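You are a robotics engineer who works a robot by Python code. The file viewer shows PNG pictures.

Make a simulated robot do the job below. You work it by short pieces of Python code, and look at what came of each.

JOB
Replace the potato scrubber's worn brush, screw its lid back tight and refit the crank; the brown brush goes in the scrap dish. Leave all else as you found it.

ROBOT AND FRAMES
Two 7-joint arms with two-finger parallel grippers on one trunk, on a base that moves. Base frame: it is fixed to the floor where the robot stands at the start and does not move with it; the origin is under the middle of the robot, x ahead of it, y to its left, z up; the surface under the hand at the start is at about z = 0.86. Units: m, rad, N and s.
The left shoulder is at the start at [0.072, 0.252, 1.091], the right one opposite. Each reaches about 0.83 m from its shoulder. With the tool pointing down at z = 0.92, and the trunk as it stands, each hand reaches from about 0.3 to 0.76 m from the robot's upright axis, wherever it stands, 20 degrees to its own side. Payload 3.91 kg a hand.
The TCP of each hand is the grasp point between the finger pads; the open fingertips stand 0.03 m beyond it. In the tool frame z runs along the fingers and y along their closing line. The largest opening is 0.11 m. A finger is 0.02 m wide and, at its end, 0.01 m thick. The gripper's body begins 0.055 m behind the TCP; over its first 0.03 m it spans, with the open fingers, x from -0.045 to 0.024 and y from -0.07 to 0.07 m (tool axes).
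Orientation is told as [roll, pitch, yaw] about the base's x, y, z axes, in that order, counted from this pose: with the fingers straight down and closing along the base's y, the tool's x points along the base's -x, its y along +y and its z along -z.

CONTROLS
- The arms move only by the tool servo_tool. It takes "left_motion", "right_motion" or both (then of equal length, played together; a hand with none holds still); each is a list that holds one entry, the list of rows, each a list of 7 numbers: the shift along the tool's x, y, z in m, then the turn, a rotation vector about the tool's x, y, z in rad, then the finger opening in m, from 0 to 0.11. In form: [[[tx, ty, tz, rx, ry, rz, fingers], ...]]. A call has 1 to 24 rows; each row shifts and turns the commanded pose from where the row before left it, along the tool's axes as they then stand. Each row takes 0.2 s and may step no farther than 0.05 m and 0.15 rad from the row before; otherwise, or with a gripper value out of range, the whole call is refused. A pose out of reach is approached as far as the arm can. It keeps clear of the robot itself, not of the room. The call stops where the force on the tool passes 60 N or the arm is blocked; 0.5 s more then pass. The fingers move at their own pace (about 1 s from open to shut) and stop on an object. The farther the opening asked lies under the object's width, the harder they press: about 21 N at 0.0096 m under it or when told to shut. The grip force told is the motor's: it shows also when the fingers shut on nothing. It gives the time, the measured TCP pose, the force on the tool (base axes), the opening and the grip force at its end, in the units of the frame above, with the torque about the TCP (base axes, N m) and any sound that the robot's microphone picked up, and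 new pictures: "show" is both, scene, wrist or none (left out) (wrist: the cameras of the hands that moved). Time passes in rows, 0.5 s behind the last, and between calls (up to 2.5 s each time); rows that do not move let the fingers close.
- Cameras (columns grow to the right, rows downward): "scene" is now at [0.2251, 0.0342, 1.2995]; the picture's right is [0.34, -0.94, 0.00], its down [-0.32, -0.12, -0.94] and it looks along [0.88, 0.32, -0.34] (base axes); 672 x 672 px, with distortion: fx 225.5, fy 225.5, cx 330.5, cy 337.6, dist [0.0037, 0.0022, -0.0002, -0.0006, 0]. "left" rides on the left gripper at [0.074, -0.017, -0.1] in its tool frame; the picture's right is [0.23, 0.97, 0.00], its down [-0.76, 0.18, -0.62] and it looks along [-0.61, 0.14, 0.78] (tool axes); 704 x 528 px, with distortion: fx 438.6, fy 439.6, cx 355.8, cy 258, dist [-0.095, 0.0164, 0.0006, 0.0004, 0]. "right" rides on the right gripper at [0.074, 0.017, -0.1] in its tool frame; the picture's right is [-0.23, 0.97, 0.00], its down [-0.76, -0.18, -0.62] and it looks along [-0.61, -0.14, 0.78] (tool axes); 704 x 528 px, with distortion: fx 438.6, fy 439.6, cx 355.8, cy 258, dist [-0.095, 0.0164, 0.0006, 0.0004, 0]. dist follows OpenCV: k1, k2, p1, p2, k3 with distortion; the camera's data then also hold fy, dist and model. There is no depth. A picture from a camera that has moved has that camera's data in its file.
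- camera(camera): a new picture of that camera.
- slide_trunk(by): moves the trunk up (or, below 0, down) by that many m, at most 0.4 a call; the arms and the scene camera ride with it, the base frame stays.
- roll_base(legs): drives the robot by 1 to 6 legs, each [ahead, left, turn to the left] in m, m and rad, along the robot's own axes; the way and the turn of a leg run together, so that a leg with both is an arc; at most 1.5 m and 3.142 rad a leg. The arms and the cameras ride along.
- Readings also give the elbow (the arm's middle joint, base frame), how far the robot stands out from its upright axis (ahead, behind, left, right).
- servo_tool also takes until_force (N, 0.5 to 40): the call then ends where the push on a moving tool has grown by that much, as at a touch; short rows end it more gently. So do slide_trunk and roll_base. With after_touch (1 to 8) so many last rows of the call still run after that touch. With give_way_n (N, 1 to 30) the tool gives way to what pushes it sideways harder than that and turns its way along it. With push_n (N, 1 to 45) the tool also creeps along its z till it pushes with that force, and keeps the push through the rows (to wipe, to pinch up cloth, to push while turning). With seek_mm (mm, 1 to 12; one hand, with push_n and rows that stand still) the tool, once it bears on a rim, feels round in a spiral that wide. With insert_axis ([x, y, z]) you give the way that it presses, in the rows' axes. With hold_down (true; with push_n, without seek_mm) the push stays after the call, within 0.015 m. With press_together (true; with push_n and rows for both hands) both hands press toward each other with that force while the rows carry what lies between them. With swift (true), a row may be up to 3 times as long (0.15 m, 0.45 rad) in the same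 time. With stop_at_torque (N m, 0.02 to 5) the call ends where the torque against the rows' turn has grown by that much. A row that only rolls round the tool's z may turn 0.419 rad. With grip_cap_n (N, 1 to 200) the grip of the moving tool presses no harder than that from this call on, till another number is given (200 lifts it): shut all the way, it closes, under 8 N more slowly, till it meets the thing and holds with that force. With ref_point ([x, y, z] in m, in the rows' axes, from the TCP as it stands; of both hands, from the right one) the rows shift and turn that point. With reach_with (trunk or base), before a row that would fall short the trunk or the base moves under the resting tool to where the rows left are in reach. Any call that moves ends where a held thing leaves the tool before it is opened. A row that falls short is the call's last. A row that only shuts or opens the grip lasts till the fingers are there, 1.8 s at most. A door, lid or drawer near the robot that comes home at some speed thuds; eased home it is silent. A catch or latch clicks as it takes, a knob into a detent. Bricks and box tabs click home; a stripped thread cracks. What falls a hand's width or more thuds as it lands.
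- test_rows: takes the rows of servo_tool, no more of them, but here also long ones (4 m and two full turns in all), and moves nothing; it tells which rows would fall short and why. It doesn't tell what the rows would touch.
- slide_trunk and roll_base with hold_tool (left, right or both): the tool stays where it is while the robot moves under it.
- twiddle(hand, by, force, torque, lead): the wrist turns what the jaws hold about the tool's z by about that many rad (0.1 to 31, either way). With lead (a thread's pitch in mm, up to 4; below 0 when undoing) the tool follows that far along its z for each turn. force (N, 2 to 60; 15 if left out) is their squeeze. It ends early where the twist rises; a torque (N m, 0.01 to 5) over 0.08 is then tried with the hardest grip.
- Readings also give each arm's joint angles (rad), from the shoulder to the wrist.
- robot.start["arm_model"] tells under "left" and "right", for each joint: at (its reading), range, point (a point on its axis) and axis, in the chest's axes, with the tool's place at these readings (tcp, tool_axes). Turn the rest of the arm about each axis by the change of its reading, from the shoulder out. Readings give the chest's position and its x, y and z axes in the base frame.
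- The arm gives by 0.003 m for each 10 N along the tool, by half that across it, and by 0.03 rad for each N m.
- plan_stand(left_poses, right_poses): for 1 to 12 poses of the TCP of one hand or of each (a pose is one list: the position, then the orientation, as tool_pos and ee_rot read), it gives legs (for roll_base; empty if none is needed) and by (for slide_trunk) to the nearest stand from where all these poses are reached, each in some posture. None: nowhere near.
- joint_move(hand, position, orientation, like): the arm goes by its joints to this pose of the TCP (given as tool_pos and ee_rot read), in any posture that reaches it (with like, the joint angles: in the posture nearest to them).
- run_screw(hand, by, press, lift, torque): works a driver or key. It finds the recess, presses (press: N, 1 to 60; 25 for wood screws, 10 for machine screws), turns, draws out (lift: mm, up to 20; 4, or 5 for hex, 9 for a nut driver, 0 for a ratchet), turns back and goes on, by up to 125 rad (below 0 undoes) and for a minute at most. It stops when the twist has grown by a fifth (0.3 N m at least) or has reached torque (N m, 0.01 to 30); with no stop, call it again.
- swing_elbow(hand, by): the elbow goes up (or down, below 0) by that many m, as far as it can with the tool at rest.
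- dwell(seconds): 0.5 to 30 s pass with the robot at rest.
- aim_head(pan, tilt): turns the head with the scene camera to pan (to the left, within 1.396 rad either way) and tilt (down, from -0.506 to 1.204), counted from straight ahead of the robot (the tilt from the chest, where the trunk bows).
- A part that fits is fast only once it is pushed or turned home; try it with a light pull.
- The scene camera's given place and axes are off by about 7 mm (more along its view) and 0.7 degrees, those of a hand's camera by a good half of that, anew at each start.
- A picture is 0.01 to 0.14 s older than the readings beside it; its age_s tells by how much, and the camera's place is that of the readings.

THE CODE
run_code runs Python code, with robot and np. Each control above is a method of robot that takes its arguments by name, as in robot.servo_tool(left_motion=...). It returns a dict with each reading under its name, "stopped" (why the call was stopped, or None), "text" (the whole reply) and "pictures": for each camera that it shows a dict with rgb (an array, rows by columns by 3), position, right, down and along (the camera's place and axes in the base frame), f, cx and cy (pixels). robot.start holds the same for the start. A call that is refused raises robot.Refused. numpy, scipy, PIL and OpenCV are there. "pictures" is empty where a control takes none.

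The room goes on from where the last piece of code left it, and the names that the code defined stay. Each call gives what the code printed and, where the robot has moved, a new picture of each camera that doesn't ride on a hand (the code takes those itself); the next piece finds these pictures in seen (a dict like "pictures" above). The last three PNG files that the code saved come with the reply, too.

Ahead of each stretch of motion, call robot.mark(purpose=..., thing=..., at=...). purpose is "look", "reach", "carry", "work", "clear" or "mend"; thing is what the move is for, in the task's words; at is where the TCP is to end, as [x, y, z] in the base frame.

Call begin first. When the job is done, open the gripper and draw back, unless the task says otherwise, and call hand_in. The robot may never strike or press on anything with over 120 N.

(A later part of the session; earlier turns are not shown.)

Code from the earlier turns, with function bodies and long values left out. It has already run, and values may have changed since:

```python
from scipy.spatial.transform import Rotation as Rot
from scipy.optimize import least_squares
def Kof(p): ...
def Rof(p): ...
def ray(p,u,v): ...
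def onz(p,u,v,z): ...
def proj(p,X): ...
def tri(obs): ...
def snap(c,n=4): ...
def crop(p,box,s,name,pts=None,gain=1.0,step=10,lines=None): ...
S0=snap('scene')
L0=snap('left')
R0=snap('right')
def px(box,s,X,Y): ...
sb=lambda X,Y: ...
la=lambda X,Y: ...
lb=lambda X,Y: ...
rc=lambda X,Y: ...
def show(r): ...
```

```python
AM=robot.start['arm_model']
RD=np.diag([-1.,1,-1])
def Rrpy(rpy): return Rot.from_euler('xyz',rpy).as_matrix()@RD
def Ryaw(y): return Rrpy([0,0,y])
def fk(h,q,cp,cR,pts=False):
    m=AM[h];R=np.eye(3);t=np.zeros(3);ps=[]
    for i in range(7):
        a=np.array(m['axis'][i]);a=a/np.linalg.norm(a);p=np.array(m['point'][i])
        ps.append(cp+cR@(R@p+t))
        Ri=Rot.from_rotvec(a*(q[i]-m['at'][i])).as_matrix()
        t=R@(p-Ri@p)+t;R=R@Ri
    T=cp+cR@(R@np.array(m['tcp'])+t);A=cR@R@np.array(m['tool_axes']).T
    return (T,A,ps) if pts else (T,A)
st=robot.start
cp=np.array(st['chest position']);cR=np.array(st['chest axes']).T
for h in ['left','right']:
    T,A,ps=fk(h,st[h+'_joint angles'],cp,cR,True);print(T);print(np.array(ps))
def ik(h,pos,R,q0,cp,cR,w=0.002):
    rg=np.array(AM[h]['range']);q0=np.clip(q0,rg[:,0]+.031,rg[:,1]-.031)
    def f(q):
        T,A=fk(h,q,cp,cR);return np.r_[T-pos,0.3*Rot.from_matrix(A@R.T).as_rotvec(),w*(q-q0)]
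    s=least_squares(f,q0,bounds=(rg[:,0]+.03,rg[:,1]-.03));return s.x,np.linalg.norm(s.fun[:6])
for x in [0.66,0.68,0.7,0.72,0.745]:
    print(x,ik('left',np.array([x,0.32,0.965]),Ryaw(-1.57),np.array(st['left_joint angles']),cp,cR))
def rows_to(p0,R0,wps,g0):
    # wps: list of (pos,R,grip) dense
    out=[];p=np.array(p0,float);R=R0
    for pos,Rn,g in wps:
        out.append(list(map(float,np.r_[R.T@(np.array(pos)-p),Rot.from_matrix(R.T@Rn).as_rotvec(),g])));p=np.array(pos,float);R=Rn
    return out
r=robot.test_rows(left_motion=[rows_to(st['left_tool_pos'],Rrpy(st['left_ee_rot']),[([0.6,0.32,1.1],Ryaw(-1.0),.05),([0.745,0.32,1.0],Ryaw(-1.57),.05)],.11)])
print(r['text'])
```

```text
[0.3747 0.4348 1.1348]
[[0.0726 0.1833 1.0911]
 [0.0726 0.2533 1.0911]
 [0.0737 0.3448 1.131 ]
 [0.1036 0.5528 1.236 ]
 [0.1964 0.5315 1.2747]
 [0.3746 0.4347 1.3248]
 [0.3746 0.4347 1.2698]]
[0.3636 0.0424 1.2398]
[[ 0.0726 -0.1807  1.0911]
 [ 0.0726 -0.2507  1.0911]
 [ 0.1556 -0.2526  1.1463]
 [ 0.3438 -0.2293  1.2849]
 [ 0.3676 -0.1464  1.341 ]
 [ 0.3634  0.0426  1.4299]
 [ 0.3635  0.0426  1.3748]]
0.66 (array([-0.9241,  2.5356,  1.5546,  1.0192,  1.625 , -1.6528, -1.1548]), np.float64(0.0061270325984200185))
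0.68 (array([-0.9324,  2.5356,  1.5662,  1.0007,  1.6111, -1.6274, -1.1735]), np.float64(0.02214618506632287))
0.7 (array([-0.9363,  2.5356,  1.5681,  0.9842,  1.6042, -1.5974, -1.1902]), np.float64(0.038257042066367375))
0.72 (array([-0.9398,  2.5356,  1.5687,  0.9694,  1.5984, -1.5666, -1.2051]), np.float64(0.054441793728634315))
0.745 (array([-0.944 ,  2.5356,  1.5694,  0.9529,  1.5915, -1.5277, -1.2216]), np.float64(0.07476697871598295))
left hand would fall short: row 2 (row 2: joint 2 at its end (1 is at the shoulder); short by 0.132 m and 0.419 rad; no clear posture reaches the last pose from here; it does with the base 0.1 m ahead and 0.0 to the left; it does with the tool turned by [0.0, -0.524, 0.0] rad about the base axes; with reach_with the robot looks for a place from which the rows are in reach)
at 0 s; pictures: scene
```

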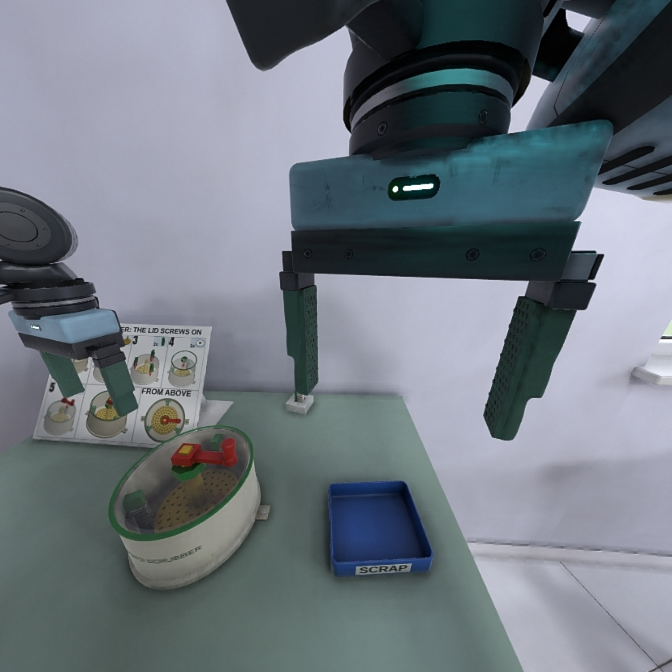

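```python
robot.mark(purpose='look',thing='table edge and potato scrubber',at=list(st['left_tool_pos']))
r=robot.aim_head(pan=0.6,tilt=1.0);print(r['text'])
S1=snap('scene');print({k:v for k,v in S1.items() if k!='rgb'})
crop(S1,(0,0,672,672),2,'a.png',gain=1.3,step=50)
```

```text
time: 1.1
left_tool_pos: [0.3729, 0.4337, 1.1354]
left_ee_rot: [0.001, 0.0, 0.001]
left_contact_force: [0.6, 0.5, -0.3]
left_torque: [-0.02, 0.02, -0.02]
left_gripper_width: 0.11
left_grasp_force: 0.1
left_joint angles: [0.501, 1.983, 0.469, 1.895, 2.115, -1.813, 0.499]
left_elbow: [0.1014, 0.5539, 1.2362]
right_tool_pos: [0.3637, 0.0423, 1.2402]
right_ee_rot: [-0.001, 0.0, 0.0]
right_contact_force: [0.1, 0.3, 0.0]
right_torque: [0.0, 0.0, 0.01]
right_gripper_width: 0.1098
right_grasp_force: 0.1
right_joint angles: [2.688, 0.019, -1.189, 1.368, -1.016, 2.011, -1.548]
right_elbow: [0.3423, -0.2303, 1.287]
trunk travel left (down, up): [-0.355, 0.159]
robot x, y, heading: [0.002, 0.0024, 0.002]
stands out: [0.43, 0.305, 0.629, 0.317]
chest position: [0.0553, 0.0013, 1.1012]
chest axes: [[0.8626, 0.0, -0.5059], [0.0, 1.0, 0.0], [0.5059, 0.0, 0.8626]]
head pan, tilt: [0.382, 0.438]
cut short: leg 1
{'position': array([0.2226, 0.0371, 1.2906]), 'right': array([ 0.3728, -0.9279,  0.    ]), 'down': array([-0.3937, -0.1582, -0.9055]), 'along': array([ 0.8402,  0.3376, -0.4243]), 'f': 225.5, 'cx': 330.5, 'cy': 337.6, 'fy': 225.5, 'dist': array([ 0.0037,  0.0022, -0.0002, -0.0006,  0.    ]), 'model': 'radial', 'age_s': 0.039}
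at 1 s; pictures: scene, a.png
```

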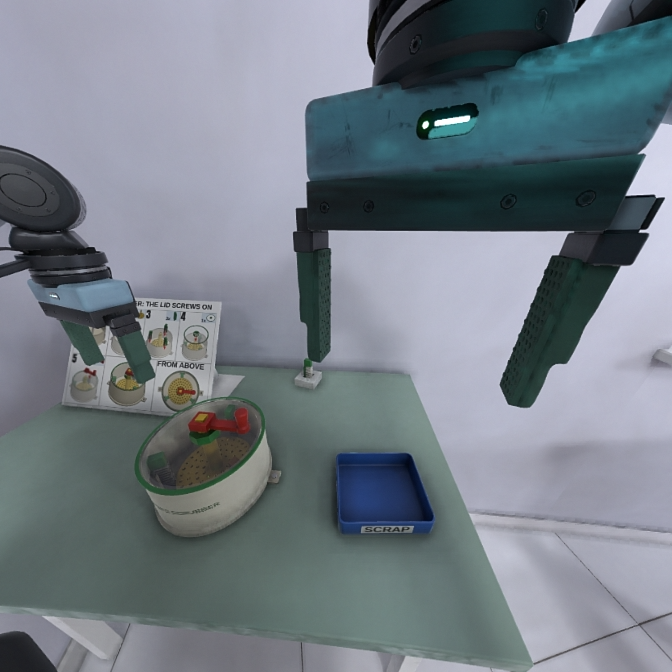

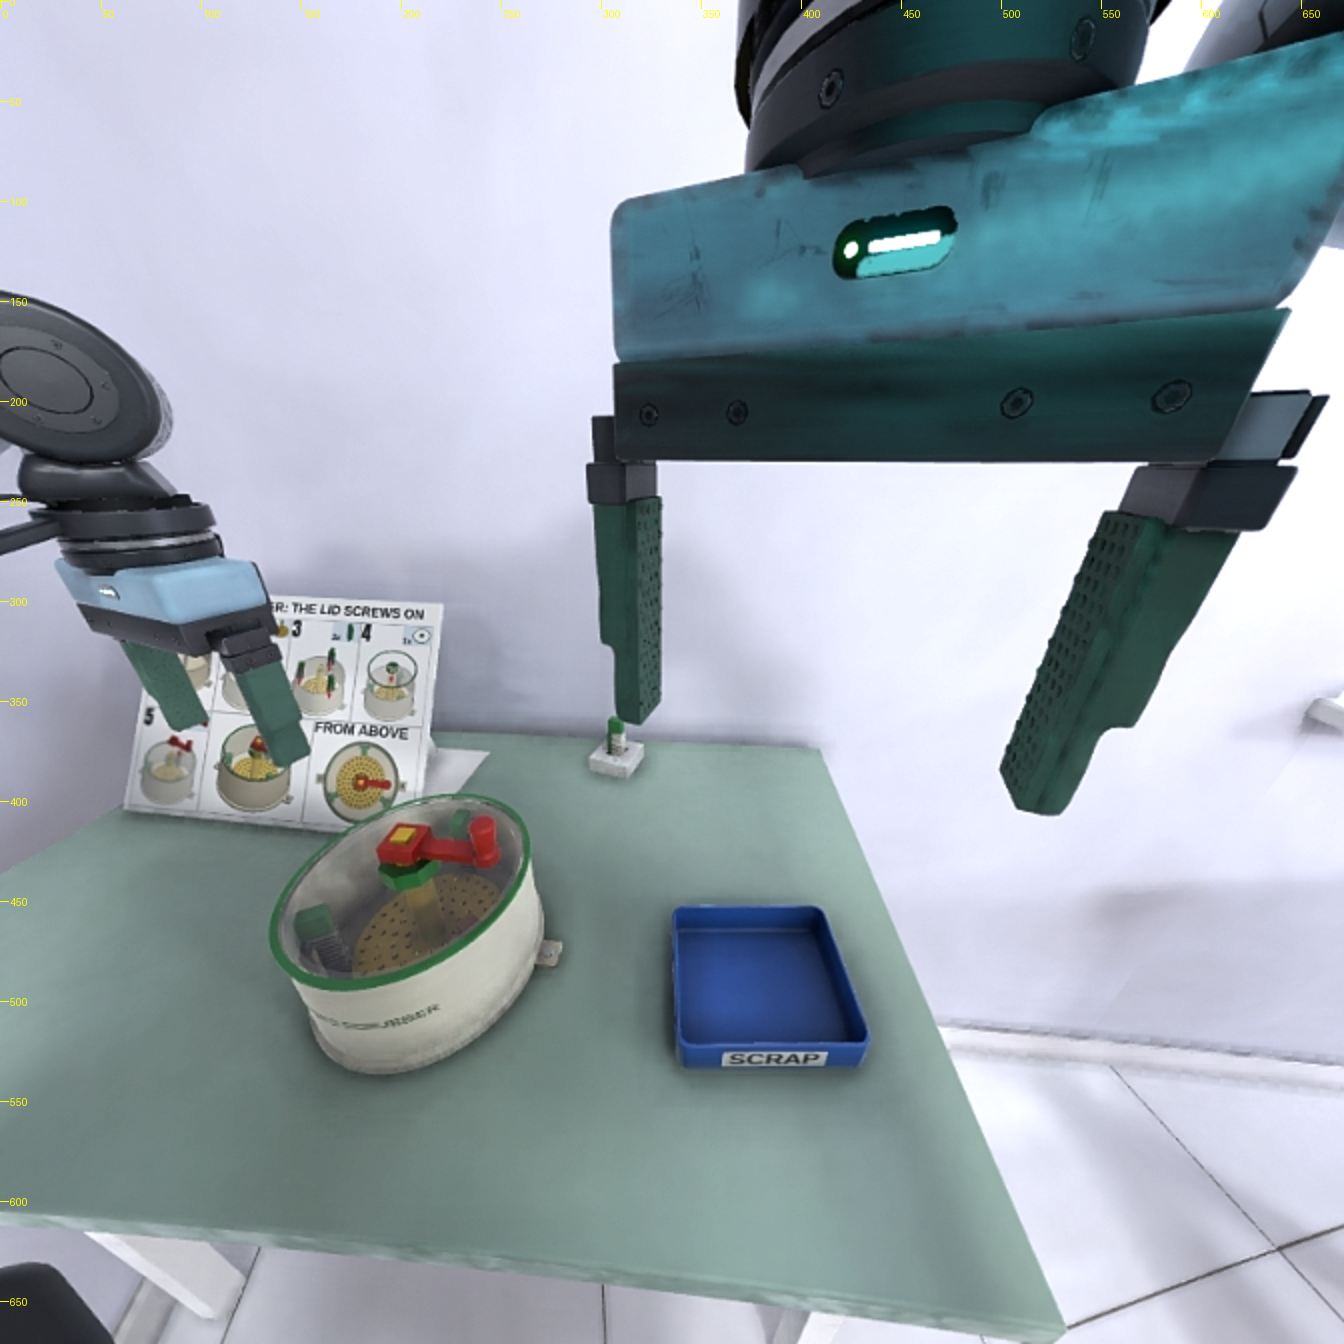

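```python
crop(S1,(280,345,335,400),18,'a.png',step=5)
crop(S1,(0,580,560,672),3,'b.png',step=20)
print('front edge',[onz(S1,u,v,.857) for u,v in [(0,605),(150,619),(300,634),(450,653),(532,664)]])
print('left leg foot',[onz(S1,u,v,0) for u,v in [(106,659),(123,640)]])
print('right leg',[onz(S1,410,660,z) for z in [0,.3,.6,.75]])
print('holder',[onz(S1,u,v,.857) for u,v in [(295,385),(313,389),(322,380)]])
```

```text
front edge [array([0.1822, 0.4725, 0.857 ]), array([0.2409, 0.2835, 0.857 ]), array([0.2983, 0.1062, 0.857 ]), array([ 0.3507, -0.0576,  0.857 ]), array([ 0.3778, -0.1401,  0.857 ])]
left leg foot [array([0.1724, 0.817 , 0.    ]), array([0.2145, 0.8086, 0.    ])]
right leg [array([ 0.5388, -0.1209,  0.    ]), array([ 0.4653, -0.0842,  0.3   ]), array([ 0.3918, -0.0475,  0.6   ]), array([ 0.355 , -0.0291,  0.75  ])]
holder [array([0.7156, 0.3548, 0.857 ]), array([0.7187, 0.2939, 0.857 ]), array([0.7711, 0.2871, 0.857 ])]
at 1 s; pictures: a.png, b.png
```

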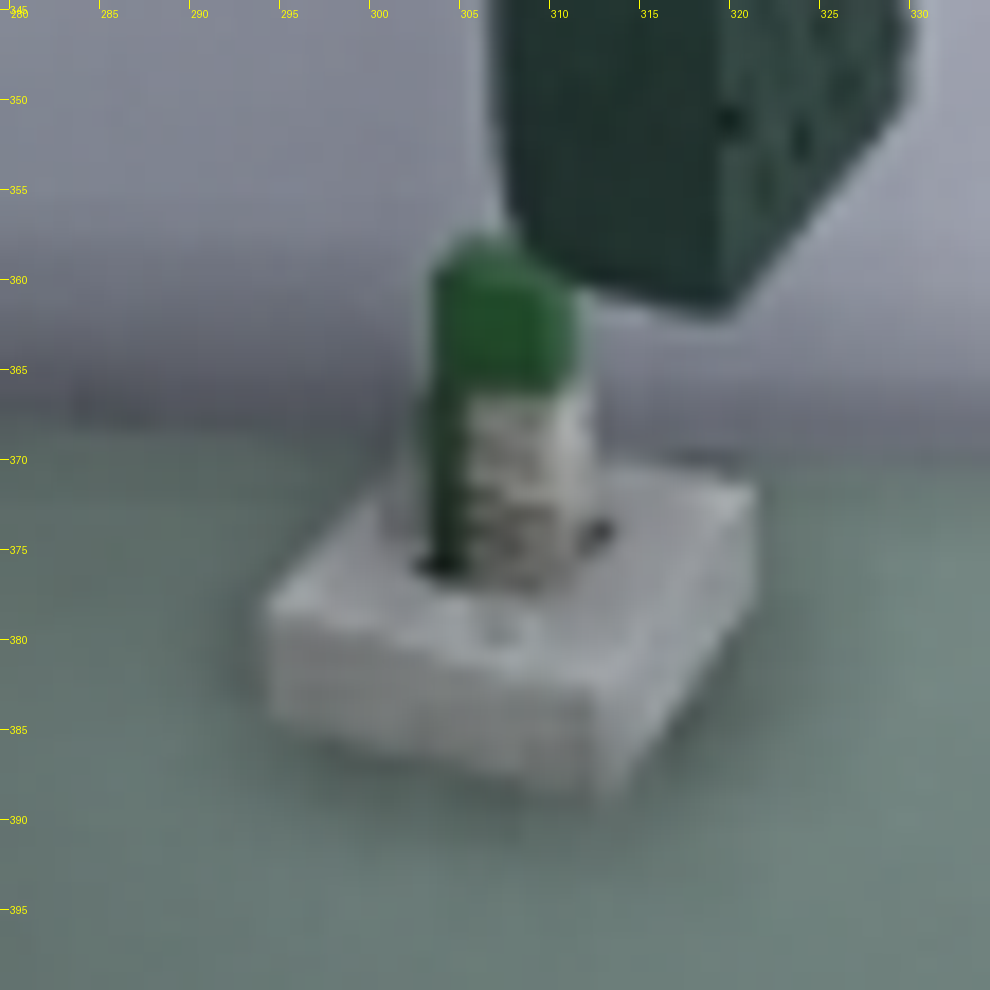

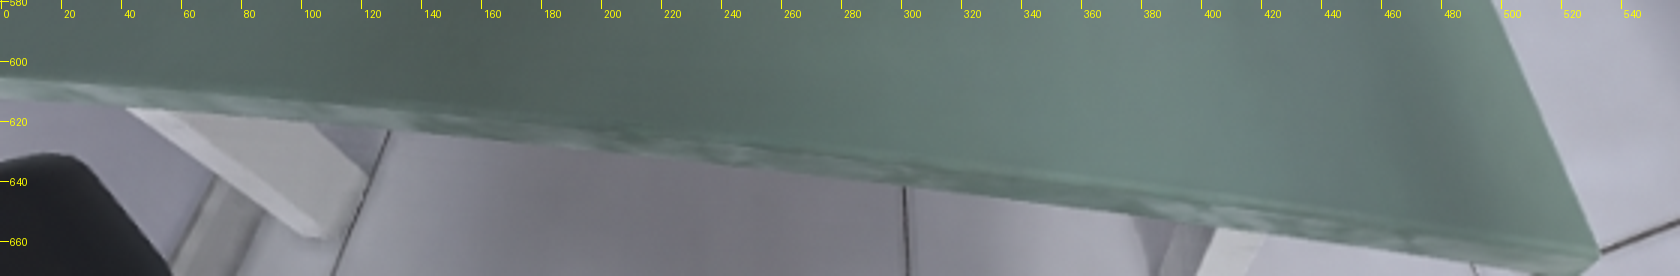

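```python
th=np.radians(17.7);UV=np.array([[np.cos(th),np.sin(th)],[-np.sin(th),np.cos(th)]])
for u,v in [(76,672),(88,645),(56,665),(71,640)]: print('wall base',UV@onz(S1,u,v,0)[:2])
for q4 in [.1,.3,.5,.7,1,2,2.3,2.5]:
    q=np.array(st['right_joint angles']);q[3]=q4;ps=fk('right',q,cp,cR,True)[2];print(q4,np.linalg.norm(ps[5]-ps[1]))
def chest(x,y,h):
    Z=Rot.from_euler('z',h).as_matrix();return np.array([x,y,0])+Z@np.array([0.0533,0,1.1012]),Z@cR
for b in [(0.05,0.25,0.35),(0.06,0.27,0.31),(0.03,0.22,0.55),(0.0,0.22,0.7),(0.08,0.25,0.31),(0.03,0.25,0.5),(0.08,0.2,0.45)]:
    c,C=chest(*b);print(b,'uv',UV@np.array(b[:2]))
    for h,nm,p,y in [('right','brown',[0.397,0.275,0.975],1.36),('right','brown up',[0.397,0.275,1.09],1.36),('right','dish',[0.5,0.05,0.95],0.3),('right','spare',[0.745,0.32,0.95],1.57),('right','spare up',[0.745,0.32,1.03],1.57),('left','crank',[0.41,0.345,1.025],-1.26),('left','aside',[0.33,0.56,0.9],-1.26),('left','lid aside',[0.3,0.58,1.08],0)]:
        q,e=ik(h,np.array(p),Ryaw(y),np.array(st[h+'_joint angles']),c,C)
        ps=fk(h,q,c,C,True)[2]
        print('  ',nm,q.round(2),round(e,3),'d',round(np.linalg.norm(ps[5]-ps[1]),3),'elbow uvz',(UV@ps[3][:2]).round(2),ps[3][2].round(2),'r',round(np.linalg.norm(np.array(p[:2])-b[:2]),3))
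```

```text
wall base [0.3864 0.7974]
wall base [0.4347 0.8144]
wall base [0.3951 0.8761]
wall base [0.4414 0.8836]
0.1 0.6421998267625596
0.3 0.6417964381626723
0.5 0.634990474403579
0.7 0.6218502782875988
1 0.5905691309069547
2 0.39690816356860437
2.3 0.31710418371972127
2.5 0.2599282883627282
(0.05, 0.25, 0.35) uv [0.1236 0.223 ]
   brown [ 2.15  0.54 -1.35  2.3  -1.37  1.72 -2.37] 0.0 d 0.316 elbow uvz [ 0.51 -0.16] 1.11 r 0.348
   brown up [ 2.24  0.44 -1.05  2.14 -1.13  1.97 -2.33] 0.0 d 0.36 elbow uvz [ 0.52 -0.13] 1.15 r 0.348
   dish [ 2.25  1.4  -1.55  2.35 -1.43  1.67 -2.13] 0.0 d 0.302 elbow uvz [ 0.3  -0.35] 1.1 r 0.492
   spare [ 2.39  0.46 -1.92  1.57 -1.57  1.3  -2.97] 0.146 d 0.496 elbow uvz [ 0.51 -0.13] 1.17 r 0.699
   spare up [ 2.32  0.48 -1.58  1.53 -1.57  1.61 -2.97] 0.157 d 0.504 elbow uvz [ 0.51 -0.14] 1.16 r 0.699
   crank [-0.66  2.54  1.57  2.2   1.93 -1.35 -0.01] 0.122 d 0.344 elbow uvz [0.45 0.65] 1.2 r 0.372
   aside [-0.35  2.44  0.79  2.35  1.77 -1.03 -0.23] 0.0 d 0.304 elbow uvz [0.4  0.69] 1.24 r 0.418
   lid aside [ 0.21  2.36  0.77  2.25  2.34 -1.33  0.67] 0.0 d 0.331 elbow uvz [0.27 0.7 ] 1.32 r 0.414
(0.06, 0.27, 0.31) uv [0.1392 0.239 ]
   brown [ 2.15  0.54 -1.34  2.35 -1.36  1.73 -2.37] 0.0 d 0.304 elbow uvz [ 0.51 -0.16] 1.11 r 0.337
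   brown up [ 2.23  0.44 -1.03  2.18 -1.1   1.98 -2.32] 0.0 d 0.351 elbow uvz [ 0.52 -0.13] 1.15 r 0.337
   dish [ 2.25  1.41 -1.55  2.36 -1.43  1.67 -2.18] 0.0 d 0.3 elbow uvz [ 0.29 -0.34] 1.1 r 0.492
   spare [ 2.4   0.45 -1.93  1.6  -1.57  1.29 -2.97] 0.146 d 0.489 elbow uvz [ 0.51 -0.13] 1.17 r 0.687
   spare up [ 2.31  0.47 -1.56  1.56 -1.57  1.63 -2.97] 0.157 d 0.498 elbow uvz [ 0.51 -0.14] 1.16 r 0.687
   crank [-0.64  2.54  1.57  2.23  1.95 -1.34  0.05] 0.122 d 0.336 elbow uvz [0.48 0.66] 1.2 r 0.358
   aside [-0.34  2.43  0.79  2.43  1.74 -1.02 -0.11] 0.0 d 0.281 elbow uvz [0.43 0.69] 1.25 r 0.396
   lid aside [ 0.27  2.35  0.76  2.32  2.37 -1.32  0.74] 0.0 d 0.311 elbow uvz [0.29 0.71] 1.33 r 0.392
(0.03, 0.22, 0.55) uv [0.0955 0.2005]
   brown [ 2.15  0.72 -1.34  2.36 -1.36  1.73 -2.29] 0.0 d 0.301 elbow uvz [ 0.53 -0.15] 1.11 r 0.371
   brown up [ 2.24  0.61 -1.05  2.19 -1.09  1.98 -2.25] 0.0 d 0.347 elbow uvz [ 0.54 -0.13] 1.15 r 0.371
   dish [ 2.32  1.64 -1.59  2.42 -1.43  1.71 -2.1 ] 0.0 d 0.283 elbow uvz [ 0.31 -0.35] 1.09 r 0.5
   spare [ 2.4   0.67 -1.93  1.61 -1.57  1.35 -2.97] 0.135 d 0.488 elbow uvz [ 0.53 -0.14] 1.16 r 0.722
   spare up [ 2.31  0.68 -1.55  1.56 -1.57  1.68 -2.97] 0.145 d 0.498 elbow uvz [ 0.53 -0.14] 1.15 r 0.722
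   crank [-0.69  2.54  1.57  2.18  1.9  -1.27 -0.23] 0.172 d 0.351 elbow uvz [0.33 0.69] 1.19 r 0.4
   aside [-0.72  2.54  1.2   2.06  1.72 -1.29 -0.43] 0.0 d 0.382 elbow uvz [0.33 0.69] 1.17 r 0.453
   lid aside [-0.09  2.54  0.98  1.99  2.28 -1.36  0.51] 0.0 d 0.401 elbow uvz [0.24 0.67] 1.32 r 0.45
(0.0, 0.22, 0.7) uv [0.0669 0.2096]
   brown [ 2.17  0.98 -1.35  2.43 -1.33  1.72 -2.33] 0.0 d 0.281 elbow uvz [ 0.52 -0.16] 1.11 r 0.401
   brown up [ 2.27  0.87 -1.06  2.25 -1.05  1.98 -2.28] 0.0 d 0.331 elbow uvz [ 0.53 -0.13] 1.14 r 0.401
   dish [ 2.38  1.88 -1.61  2.4  -1.46  1.79 -2.21] 0.0 d 0.289 elbow uvz [ 0.29 -0.32] 1.07 r 0.528
   spare [ 2.52  0.86 -2.1   1.66 -1.57  1.31 -2.97] 0.14 d 0.476 elbow uvz [ 0.52 -0.13] 1.17 r 0.752
   spare up [ 2.36  0.89 -1.61  1.61 -1.57  1.69 -2.97] 0.15 d 0.487 elbow uvz [ 0.53 -0.13] 1.15 r 0.752
   crank [-0.71  2.54  1.57  2.19  1.86 -1.17 -0.37] 0.237 d 0.348 elbow uvz [0.23 0.73] 1.19 r 0.429
   aside [-1.05  2.54  1.57  1.98  1.55 -1.45 -0.58] 0.065 d 0.401 elbow uvz [0.24 0.73] 1.09 r 0.474
   lid aside [-0.61  2.54  1.57  1.88  1.98 -1.61  0.6 ] 0.046 d 0.427 elbow uvz [0.22 0.72] 1.21 r 0.469
(0.08, 0.25, 0.31) uv [0.1522 0.2138]
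   brown [ 2.16  0.44 -1.35  2.33 -1.36  1.71 -2.28] 0.0 d 0.308 elbow uvz [ 0.54 -0.15] 1.12 r 0.318
   brown up [ 2.25  0.36 -1.05  2.17 -1.1   1.95 -2.25] 0.0 d 0.353 elbow uvz [ 0.54 -0.13] 1.15 r 0.318
   dish [ 2.25  1.37 -1.53  2.43 -1.42  1.67 -2.06] 0.0 d 0.281 elbow uvz [ 0.32 -0.36] 1.11 r 0.465
   spare [ 2.35  0.42 -1.84  1.59 -1.57  1.36 -2.97] 0.133 d 0.492 elbow uvz [ 0.53 -0.15] 1.16 r 0.669
   spare up [ 2.28  0.43 -1.5   1.54 -1.57  1.67 -2.97] 0.143 d 0.501 elbow uvz [ 0.53 -0.15] 1.15 r 0.669
   crank [-0.62  2.54  1.57  2.26  1.97 -1.36  0.07] 0.1 d 0.329 elbow uvz [0.49 0.63] 1.21 r 0.343
   aside [-0.29  2.34  0.73  2.48  1.71 -1.04 -0.15] 0.0 d 0.265 elbow uvz [0.42 0.69] 1.24 r 0.398
   lid aside [ 0.34  2.25  0.71  2.36  2.35 -1.38  0.72] 0.0 d 0.299 elbow uvz [0.29 0.71] 1.31 r 0.397
(0.03, 0.25, 0.5) uv [0.1046 0.229 ]
   brown [ 2.14  0.75 -1.33  2.39 -1.35  1.73 -2.34] 0.0 d 0.291 elbow uvz [ 0.52 -0.16] 1.11 r 0.368
   brown up [ 2.24  0.64 -1.03  2.22 -1.07  1.98 -2.29] 0.0 d 0.339 elbow uvz [ 0.53 -0.13] 1.15 r 0.368
   dish [ 2.32  1.65 -1.59  2.39 -1.44  1.72 -2.19] 0.0 d 0.292 elbow uvz [ 0.29 -0.33] 1.09 r 0.511
   spare [ 2.44  0.65 -1.99  1.64 -1.57  1.31 -2.97] 0.141 d 0.482 elbow uvz [ 0.52 -0.13] 1.17 r 0.718
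   spare up [ 2.32  0.68 -1.57  1.59 -1.57  1.66 -2.97] 0.152 d 0.492 elbow uvz [ 0.52 -0.13] 1.15 r 0.718
   crank [-0.68  2.54  1.57  2.2   1.9  -1.26 -0.16] 0.177 d 0.345 elbow uvz [0.36 0.7 ] 1.19 r 0.392
   aside [-0.71  2.54  1.2   2.13  1.71 -1.28 -0.31] 0.0 d 0.363 elbow uvz [0.37 0.71] 1.17 r 0.431
   lid aside [-0.04  2.54  0.97  2.06  2.31 -1.33  0.61] 0.0 d 0.382 elbow uvz [0.26 0.69] 1.32 r 0.426
(0.08, 0.2, 0.45) uv [0.137  0.1662]
   brown [ 2.17  0.44 -1.37  2.3  -1.37  1.7  -2.17] 0.0 d 0.316 elbow uvz [ 0.57 -0.14] 1.12 r 0.326
   brown up [ 2.28  0.37 -1.08  2.14 -1.11  1.92 -2.16] 0.0 d 0.361 elbow uvz [ 0.57 -0.12] 1.16 r 0.326
   dish [ 2.26  1.41 -1.53  2.48 -1.39  1.67 -1.91] 0.008 d 0.265 elbow uvz [ 0.37 -0.38] 1.11 r 0.446
   spare [ 2.31  0.51 -1.77  1.56 -1.57  1.44 -2.97] 0.116 d 0.497 elbow uvz [ 0.56 -0.17] 1.15 r 0.676
   spare up [ 2.26  0.5  -1.46  1.52 -1.57  1.73 -2.97] 0.124 d 0.506 elbow uvz [ 0.56 -0.16] 1.14 r 0.676
   crank [-0.64  2.54  1.57  2.22  1.95 -1.37 -0.1 ] 0.103 d 0.339 elbow uvz [0.41 0.63] 1.2 r 0.36
   aside [-0.34  2.38  0.76  2.31  1.77 -1.05 -0.41] 0.0 d 0.313 elbow uvz [0.35 0.67] 1.24 r 0.438
   lid aside [ 0.19  2.31  0.75  2.2   2.29 -1.38  0.51] 0.0 d 0.343 elbow uvz [0.24 0.67] 1.31 r 0.439
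at 1 s; pictures: none, as the robot has not moved
```

```python
print('wood leg foot',onz(R0,137,118,0),' along leg',[onz(R0,0,250,z) for z in [.6,.8,1.0]])
def XY(u,v): return UV.T@np.array([u,v])
B=np.r_[XY(0.082,0.175),th+0.3];print(B)
c1,C1=chest(*B)
def rel(p): return np.r_[Rot.from_euler('z',-B[2]).as_matrix()[:2,:2]@(np.array(p[:2])-B[:2]),p[2]]
qLn=np.array([2.2,0.4,-1.3,1.9,1.8,-1.8,0.0]);qRn=np.array([2.2,0.6,-1.4,2.0,-1.4,1.7,0])
def rep(h,nm,p,y,q0,c,C):
    q,e=ik(h,np.array(p),Ryaw(y),q0,c,C);ps=fk(h,q,c,C,True)[2]
    print('  ',nm,q.round(2),round(e,3),'d',round(np.linalg.norm(ps[5]-ps[1]),3),'elbow uvz',(UV@ps[3][:2]).round(2),ps[3][2].round(2),'rel',rel(p).round(3));return q
for nm,p,y in [('crank',[0.41,0.345,1.028],-1.26),('crank up',[0.41,0.345,1.08],-1.26),('pre',[*XY(0.48,0.34),1.10],-1.26),('aside',[*XY(0.48,0.46),1.07],-1.0)]: rep('left',nm,p,y,qLn,c1,C1)
for nm,p,y,q7 in [('wait',[*XY(0.60,-0.02),1.09],-3.9,2.3),('lid0',[0.41,0.345,1.01],-3.6,2.6),('lid1',[0.41,0.345,1.08],1.9,-2.6),('lid down',[*XY(0.68,-0.11),0.9],0.5,-2.6),('brown',[0.397,0.275,0.975],-1.78,.8),('brown up',[0.397,0.275,1.07],-1.78,.8),('dish',[0.52,0.04,0.95],-1.78,0),('spare',[0.745,0.32,0.945],-4.68,2.8),('spare up',[0.745,0.32,1.0],-4.68,2.8)]:
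    q0=qRn.copy();q0[6]=q7;rep('right',nm,p,y,q0,c1,C1)
print('before drive')
pL=rel([*XY(0.48,0.34),1.10]);yL=-1.26-B[2]
qL=rep('left','L',pL,yL,qLn,cp,cR)
for s in np.linspace(0,1,9):
    T,A,ps=fk('left',np.array(st['left_joint angles'])*(1-s)+s*qL,cp,cR,True);print(T.round(3),A[:,2].round(2),ps[3].round(2))
q0=qRn.copy();q0[6]=2.3
pR=rel([*XY(0.60,-0.02),1.09]);qR=rep('right','R',pR,-3.9-B[2],q0,cp,cR);print(pL,pR,fk('right',qR,cp,cR,True)[2][3])
```

```text
wood leg foot [ 0.6161 -0.738   0.    ]  along leg [array([ 0.6602, -0.8574,  0.6   ]), array([ 0.56  , -0.6098,  0.8   ]), array([ 0.4598, -0.3622,  1.    ])]
[0.0249 0.1916 0.6089]
   crank [ 2.26 -0.05 -1.35  1.56  1.73 -1.78 -0.22] 0.0 d 0.497 elbow uvz [0.4  0.49] 1.15 rel [ 0.404 -0.094  1.028]
   crank up [ 2.34 -0.07 -1.29  1.48  1.8  -1.85 -0.25] 0.0 d 0.513 elbow uvz [0.39 0.48] 1.18 rel [ 0.404 -0.094  1.08 ]
   pre [ 2.32  0.3  -1.22  1.73  1.86 -1.94 -0.34] 0.0 d 0.462 elbow uvz [0.36 0.6 ] 1.17 rel [0.429 0.04  1.1  ]
   aside [ 2.25  0.61 -1.24  1.82  1.81 -1.93 -0.33] 0.0 d 0.44 elbow uvz [0.3  0.68] 1.14 rel [0.464 0.155 1.07 ]
   wait [ 2.41  1.1  -1.36  1.9  -1.26  1.98  2.25] 0.0 d 0.422 elbow uvz [ 0.47 -0.27] 1.15 rel [ 0.437 -0.339  1.09 ]
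   lid0 [ 2.25  0.53 -1.38  2.05 -1.34  1.74  2.62] 0.0 d 0.384 elbow uvz [ 0.55 -0.09] 1.14 rel [ 0.404 -0.094  1.01 ]
   lid1 [ 2.34  0.49 -1.27  1.95 -1.21  1.86 -2.89] 0.0 d 0.41 elbow uvz [ 0.55 -0.08] 1.17 rel [ 0.404 -0.094  1.08 ]
   lid down [ 2.05  1.26 -1.52  1.73 -1.58  1.58 -2.57] 0.0 d 0.461 elbow uvz [ 0.44 -0.3 ] 1.09 rel [ 0.487 -0.449  0.9  ]
   brown [ 2.19  0.72 -1.39  2.32 -1.36  1.7   0.87] 0.0 d 0.311 elbow uvz [ 0.54 -0.15] 1.12 rel [ 0.353 -0.144  0.975]
   brown up [ 2.36  0.68 -1.26  2.19 -1.12  1.82  0.85] 0.0 d 0.346 elbow uvz [ 0.53 -0.15] 1.17 rel [ 0.353 -0.144  1.07 ]
   dish [ 2.17  1.66 -1.45  2.37 -1.44  1.71 -0.03] 0.0 d 0.297 elbow uvz [ 0.32 -0.36] 1.09 rel [ 0.319 -0.408  0.95 ]
   spare [ 2.16  0.54 -1.53  0.94 -1.57  1.65  2.55] 0.0 d 0.598 elbow uvz [ 0.55 -0.1 ] 1.11 rel [ 0.664 -0.307  0.945]
   spare up [ 2.24  0.51 -1.52  0.89 -1.55  1.75  2.52] 0.0 d 0.604 elbow uvz [ 0.55 -0.09] 1.14 rel [ 0.664 -0.307  1.   ]
before drive
   L [ 2.32  0.29 -1.22  1.73  1.86 -1.94 -0.34] 0.0 d 0.461 elbow uvz [0.47 0.19] 1.17 rel [ 0.245 -0.356  1.1  ]
[0.375 0.435 1.135] [ 0.  0. -1.] [0.1  0.55 1.24]
[0.367 0.465 1.102] [ 0.04 -0.19 -0.98] [0.09 0.58 1.17]
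[0.379 0.46  1.063] [ 0.05 -0.36 -0.93] [0.1  0.59 1.1 ]
[0.407 0.422 1.035] [ 0.01 -0.49 -0.87] [0.14 0.58 1.05]
[0.439 0.357 1.027] [-0.06 -0.56 -0.83] [0.21 0.55 1.02]
[0.462 0.275 1.038] [-0.14 -0.54 -0.83] [0.27 0.51 1.02]
[0.467 0.188 1.062] [-0.18 -0.43 -0.89] [0.34 0.46 1.05]
[0.454 0.106 1.085] [-0.14 -0.24 -0.96] [0.38 0.39 1.1 ]
[0.429 0.04  1.1  ] [ 0. -0. -1.] [0.39 0.32 1.17]
   R [ 2.41  1.11 -1.36  1.91 -1.26  1.98  2.25] 0.0 d 0.42 elbow uvz [ 0.06 -0.58] 1.15 rel [ 0.034 -0.671  1.09 ]
[0.429 0.04  1.1  ] [ 0.4372 -0.3394  1.09  ] [ 0.2372 -0.5353  1.1501]
at 1 s; pictures: none, as the robot has not moved
```

```python
r=robot.test_rows(left_motion=[rows_to(st['left_tool_pos'],Rrpy(st['left_ee_rot']),[([0.43,0.04,1.1],Ryaw(yL),.05),([0.404,-0.094,1.03],Ryaw(yL),.05)],.11)],
  right_motion=[rows_to(st['right_tool_pos'],Rrpy(st['right_ee_rot']),[([0.45,-0.3,1.15],Ryaw(-2),.07),([0.437,-0.34,1.09],Ryaw(-4.5),.07)],.11)])
print(r['text'])
qL0=np.array(st['left_joint angles'])
obst=np.array([[0.41,0.345,1.012],[0.432,0.275,1.03],[0.42,0.31,1.005]]+[[0.41+.095*np.cos(a),0.345+.095*np.sin(a),0.978] for a in np.linspace(0,6.28,16)])
for p in [(0.43,0.04,1.14),(0.43,0.04,1.18),(0.43,0.15,1.15),(0.43,0.15,1.18),(0.38,0.2,1.15),(0.38,0.2,1.18),(0.36,0.3,1.15),(0.55,0.1,1.15),(0.37,0.43,1.135)]:
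  for q1 in [2.0,2.4]:
    q0=qLn.copy();q0[0]=q1
    q,e=ik('left',np.array(p),Ryaw(yL),q0,cp,cR);mz=9;mc=9
    for s in np.linspace(0,1,41):
        T,A=fk('left',qL0*(1-s)+s*q,cp,cR);mz=min(mz,T[2])
        for yy in [-.065,-.055,.055,.065]:
            mc=min(mc,np.linalg.norm(obst-(T+A@[0,yy,.03]),axis=1).min())
    print(p,q.round(2),round(e,4),'min z',round(mz,3),'clear',round(mc,3))
```

```text
left hand would fall short: row 1, 2 (row 1: joint 2 at its end (1 is at the shoulder); short by 0.082 m and 0.384 rad; the last pose is in reach with the trunk moved by 0.05 m; with reach_with the robot looks for a place from which the rows are in reach)
(0.43, 0.04, 1.14) [ 2.4   0.27 -1.2   1.64  1.92 -1.98 -0.37] 0.0 min z 1.043 clear 0.014
(0.43, 0.04, 1.14) [ 2.42  0.28 -1.23  1.64  1.94 -1.96 -0.38] 0.0 min z 1.044 clear 0.014
(0.43, 0.04, 1.18) [ 2.53  0.26 -1.26  1.54  2.01 -1.98 -0.43] 0.0 min z 1.059 clear 0.024
(0.43, 0.04, 1.18) [ 2.53  0.26 -1.26  1.54  2.01 -1.98 -0.43] 0.0 min z 1.059 clear 0.024
(0.43, 0.15, 1.15) [ 2.48  0.59 -1.27  1.79  2.02 -1.98 -0.52] 0.0 min z 1.062 clear 0.032
(0.43, 0.15, 1.15) [ 2.48  0.59 -1.27  1.79  2.02 -1.98 -0.52] 0.0 min z 1.062 clear 0.032
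(0.43, 0.15, 1.18) [ 2.59  0.57 -1.33  1.71  2.09 -1.98 -0.57] 0.0 min z 1.072 clear 0.041
(0.43, 0.15, 1.18) [ 2.59  0.57 -1.33  1.71  2.09 -1.98 -0.57] 0.0 min z 1.072 clear 0.041
(0.38, 0.2, 1.15) [ 2.52  0.78 -1.24  1.99  2.14 -1.98 -0.48] 0.0 min z 1.078 clear 0.043
(0.38, 0.2, 1.15) [ 2.52  0.78 -1.24  1.99  2.14 -1.98 -0.48] 0.0 min z 1.078 clear 0.043
(0.38, 0.2, 1.18) [ 2.65  0.76 -1.33  1.91  2.2  -1.98 -0.53] 0.0 min z 1.088 clear 0.057
(0.38, 0.2, 1.18) [ 2.65  0.76 -1.33  1.91  2.2  -1.98 -0.53] 0.0 min z 1.088 clear 0.057
(0.36, 0.3, 1.15) [ 2.76  1.09 -1.5   2.05  2.18 -1.98 -0.77] 0.0 min z 1.089 clear 0.06
(0.36, 0.3, 1.15) [ 2.76  1.09 -1.5   2.05  2.18 -1.98 -0.77] 0.0 min z 1.089 clear 0.06
(0.55, 0.1, 1.15) [ 2.46  0.29 -1.36  1.22  1.8  -1.98 -0.86] 0.0 min z 1.021 clear 0.033
(0.55, 0.1, 1.15) [ 2.46  0.29 -1.36  1.22  1.8  -1.98 -0.86] 0.0 min z 1.021 clear 0.033
(0.37, 0.43, 1.135) [ 2.94  1.35 -1.82  1.94  1.97 -1.98 -1.2 ] 0.0284 min z 1.076 clear 0.073
(0.37, 0.43, 1.135) [ 2.94  1.35 -1.82  1.94  1.97 -1.98 -1.2 ] 0.0284 min z 1.076 clear 0.073
at 1 s; pictures: scene
```

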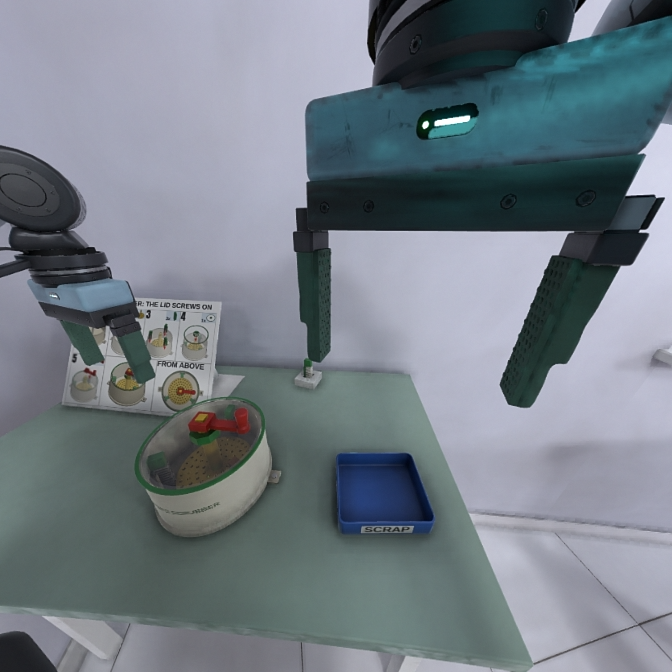

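```python
robot.mark(purpose='reach',thing='crank',at=[0.373,0.434,1.225])
cur=robot.slide_trunk(by=0.09);print(cur['text'])
```

```text
time: 2.7
left_tool_pos: [0.376, 0.4342, 1.2238]
left_ee_rot: [-0.001, 0.001, 0.001]
left_contact_force: [0.3, -0.1, 0.9]
left_torque: [-0.01, 0.01, -0.02]
left_gripper_width: 0.11
left_grasp_force: 0.1
left_joint angles: [0.318, 2.098, 0.368, 1.836, 2.162, -1.688, 0.417]
left_elbow: [0.089, 0.5332, 1.3632]
right_tool_pos: [0.3638, 0.0414, 1.3304]
right_ee_rot: [-0.003, 0.002, 0.002]
right_contact_force: [-0.1, 0.4, 0.4]
right_torque: [-0.01, 0.01, 0.02]
right_gripper_width: 0.1098
right_grasp_force: 0.1
right_joint angles: [2.519, 0.014, -1.22, 1.312, -1.051, 2.009, -1.62]
right_elbow: [0.3242, -0.2308, 1.3748]
trunk travel left (down, up): [-0.445, 0.069]
robot x, y, heading: [0.0021, 0.0024, 0.002]
stands out: [0.424, 0.28, 0.613, 0.315]
chest position: [0.0317, 0.0015, 1.1925]
chest axes: [[0.9306, -0.0001, -0.3661], [0.0001, 1.0, -0.0002], [0.3661, 0.0002, 0.9306]]
head pan, tilt: [0.382, 0.438]
at 3 s; pictures: scene
```

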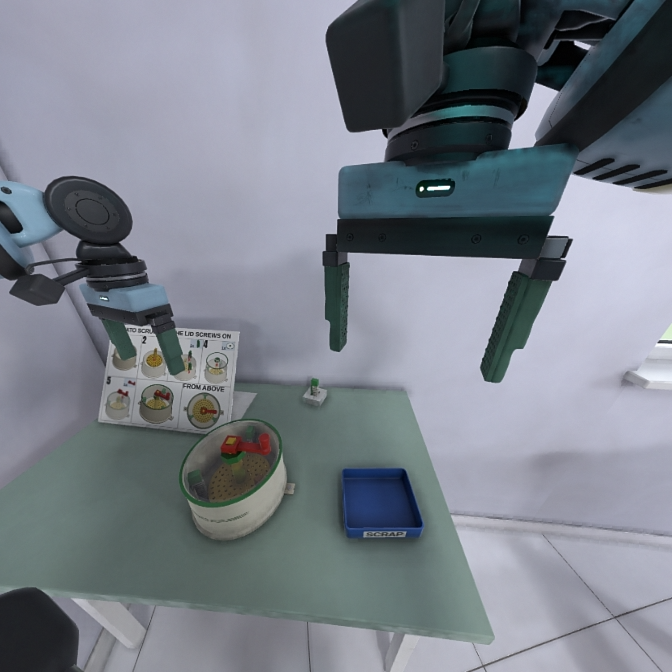

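```python
S2=snap('scene');L2=snap('left');R2=snap('right')
cp=np.array(cur['chest position']);cR=np.array(cur['chest axes']).T
def chest(x,y,h):
    Z=Rot.from_euler('z',h).as_matrix();return np.array([x,y,0])+Z@np.array([0.0296,0,1.1925]),Z@cR
B=np.r_[XY(0.095,0.175),th+0.3];print(B)
c1,C1=chest(*B)
for nm,p,y in [('crank',[0.41,0.345,1.028],-1.26),('pre',[*XY(0.48,0.34),1.14],-1.26),('aside',[*XY(0.48,0.46),1.1],-1.0)]: rep('left',nm,p,y,qLn,c1,C1)
for nm,p,y,q7 in [('wait',[*XY(0.60,-0.02),1.12],-3.9,2.3),('lid0',[0.41,0.345,1.01],-3.6,2.6),('lid down',[*XY(0.68,-0.11),0.9],0.5,-2.6),('brown',[0.397,0.275,0.975],-1.78,.8),('brown up',[0.397,0.275,1.07],-1.78,.8),('dish',[0.5,0.05,0.95],-1.78,0),('spare',[0.745,0.32,0.945],-4.68,2.8),('spare up',[0.745,0.32,1.0],-4.68,2.8)]:
    q0=qRn.copy();q0[6]=q7;rep('right',nm,p,y,q0,c1,C1)
qL0=np.array(cur['left_joint angles'])
for p in [(0.41,0.05,1.14),(0.41,0.05,1.18),(0.40,0.1,1.16),(0.40,0.1,1.2),(0.38,0.12,1.18)]:
    q,e=ik('left',np.array(p),Ryaw(yL),qLn,cp,cR);mz=9;mc=9
    for s in np.linspace(0,1,41):
        T,A=fk('left',qL0*(1-s)+s*q,cp,cR);mz=min(mz,T[2])
        for yy in [-.065,-.055,.055,.065]:
            mc=min(mc,np.linalg.norm(obst-(T+A@[0,yy,.03]),axis=1).min())
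    print(p,q.round(2),round(e,4),'min z',round(mz,3),'clear',round(mc,3))
for u,v in [(98,672),(116,640)]: print('wall base',UV@onz(S2,u,v,0)[:2])
print('right leg',[UV@onz(S2,388,650,z)[:2] for z in [0,.2,.4]],[UV@onz(S2,397,650,z)[:2] for z in [0,.2,.4]])
crop(L2,(0,0,704,528),2,'a.png',step=50);crop(S2,(85,315,275,445),7,'b.png');crop(R2,(0,0,704,528),2,'c.png',step=50,gain=1.3)
```

```text
[0.0373 0.1956 0.6089]
   crank [ 1.99 -0.01 -1.51  1.62  1.61 -1.63 -0.24] 0.0 d 0.486 elbow uvz [0.39 0.5 ] 1.2 rel [ 0.391 -0.091  1.028]
   pre [ 2.11  0.34 -1.33  1.79  1.8  -1.82 -0.37] 0.0 d 0.447 elbow uvz [0.34 0.6 ] 1.25 rel [0.417 0.044 1.14 ]
   aside [ 2.05  0.66 -1.38  1.88  1.73 -1.79 -0.37] 0.0 d 0.428 elbow uvz [0.28 0.68] 1.22 rel [0.452 0.158 1.1  ]
   wait [ 2.16  1.13 -1.44  1.97 -1.36  1.83  2.23] 0.0 d 0.405 elbow uvz [ 0.46 -0.28] 1.22 rel [ 0.425 -0.336  1.12 ]
   lid0 [ 1.98  0.54 -1.56  2.07 -1.53  1.58  2.6 ] 0.0 d 0.379 elbow uvz [ 0.55 -0.1 ] 1.2 rel [ 0.391 -0.091  1.01 ]
   lid down [ 1.81  1.2  -1.67  1.65 -1.64  1.34 -2.57] 0.0 d 0.478 elbow uvz [ 0.44 -0.29] 1.16 rel [ 0.475 -0.445  0.9  ]
   brown [ 1.92  0.72 -1.61  2.31 -1.63  1.54  0.84] 0.0 d 0.313 elbow uvz [ 0.53 -0.16] 1.18 rel [ 0.34  -0.141  0.975]
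   brown up [ 2.09  0.71 -1.46  2.28 -1.35  1.66  0.84] 0.0 d 0.322 elbow uvz [ 0.53 -0.16] 1.23 rel [ 0.34  -0.141  1.07 ]
   dish [ 1.9   1.61 -1.71  2.41 -1.7   1.45  0.06] 0.0 d 0.285 elbow uvz [ 0.33 -0.36] 1.18 rel [ 0.296 -0.384  0.95 ]
   spare [ 1.87  0.49 -1.59  0.85 -1.58  1.48  2.51] 0.0 d 0.608 elbow uvz [ 0.55 -0.09] 1.16 rel [ 0.652 -0.303  0.945]
   spare up [ 1.96  0.5  -1.58  0.87 -1.56  1.58  2.52] 0.0 d 0.606 elbow uvz [ 0.55 -0.09] 1.19 rel [ 0.652 -0.303  1.   ]
(0.41, 0.05, 1.14) [ 2.11  0.36 -1.32  1.83  1.81 -1.82 -0.35] 0.0 min z 1.087 clear 0.049
(0.41, 0.05, 1.18) [ 2.17  0.34 -1.27  1.77  1.87 -1.89 -0.36] 0.0 min z 1.106 clear 0.064
(0.4, 0.1, 1.16) [ 2.13  0.5  -1.27  1.92  1.87 -1.87 -0.37] 0.0 min z 1.105 clear 0.052
(0.4, 0.1, 1.2) [ 2.19  0.47 -1.22  1.85  1.93 -1.94 -0.38] 0.0 min z 1.123 clear 0.074
(0.38, 0.12, 1.18) [ 2.16  0.55 -1.22  1.98  1.94 -1.91 -0.34] 0.0 min z 1.121 clear 0.063
wall base [0.3625 0.8002]
wall base [0.4265 0.8021]
right leg [array([ 0.4711, -0.2109]), array([ 0.4299, -0.1834]), array([ 0.3887, -0.1559])] [array([ 0.4736, -0.2438]), array([ 0.4321, -0.2116]), array([ 0.3906, -0.1794])]
at 3 s; pictures: a.png, b.png, c.png
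```

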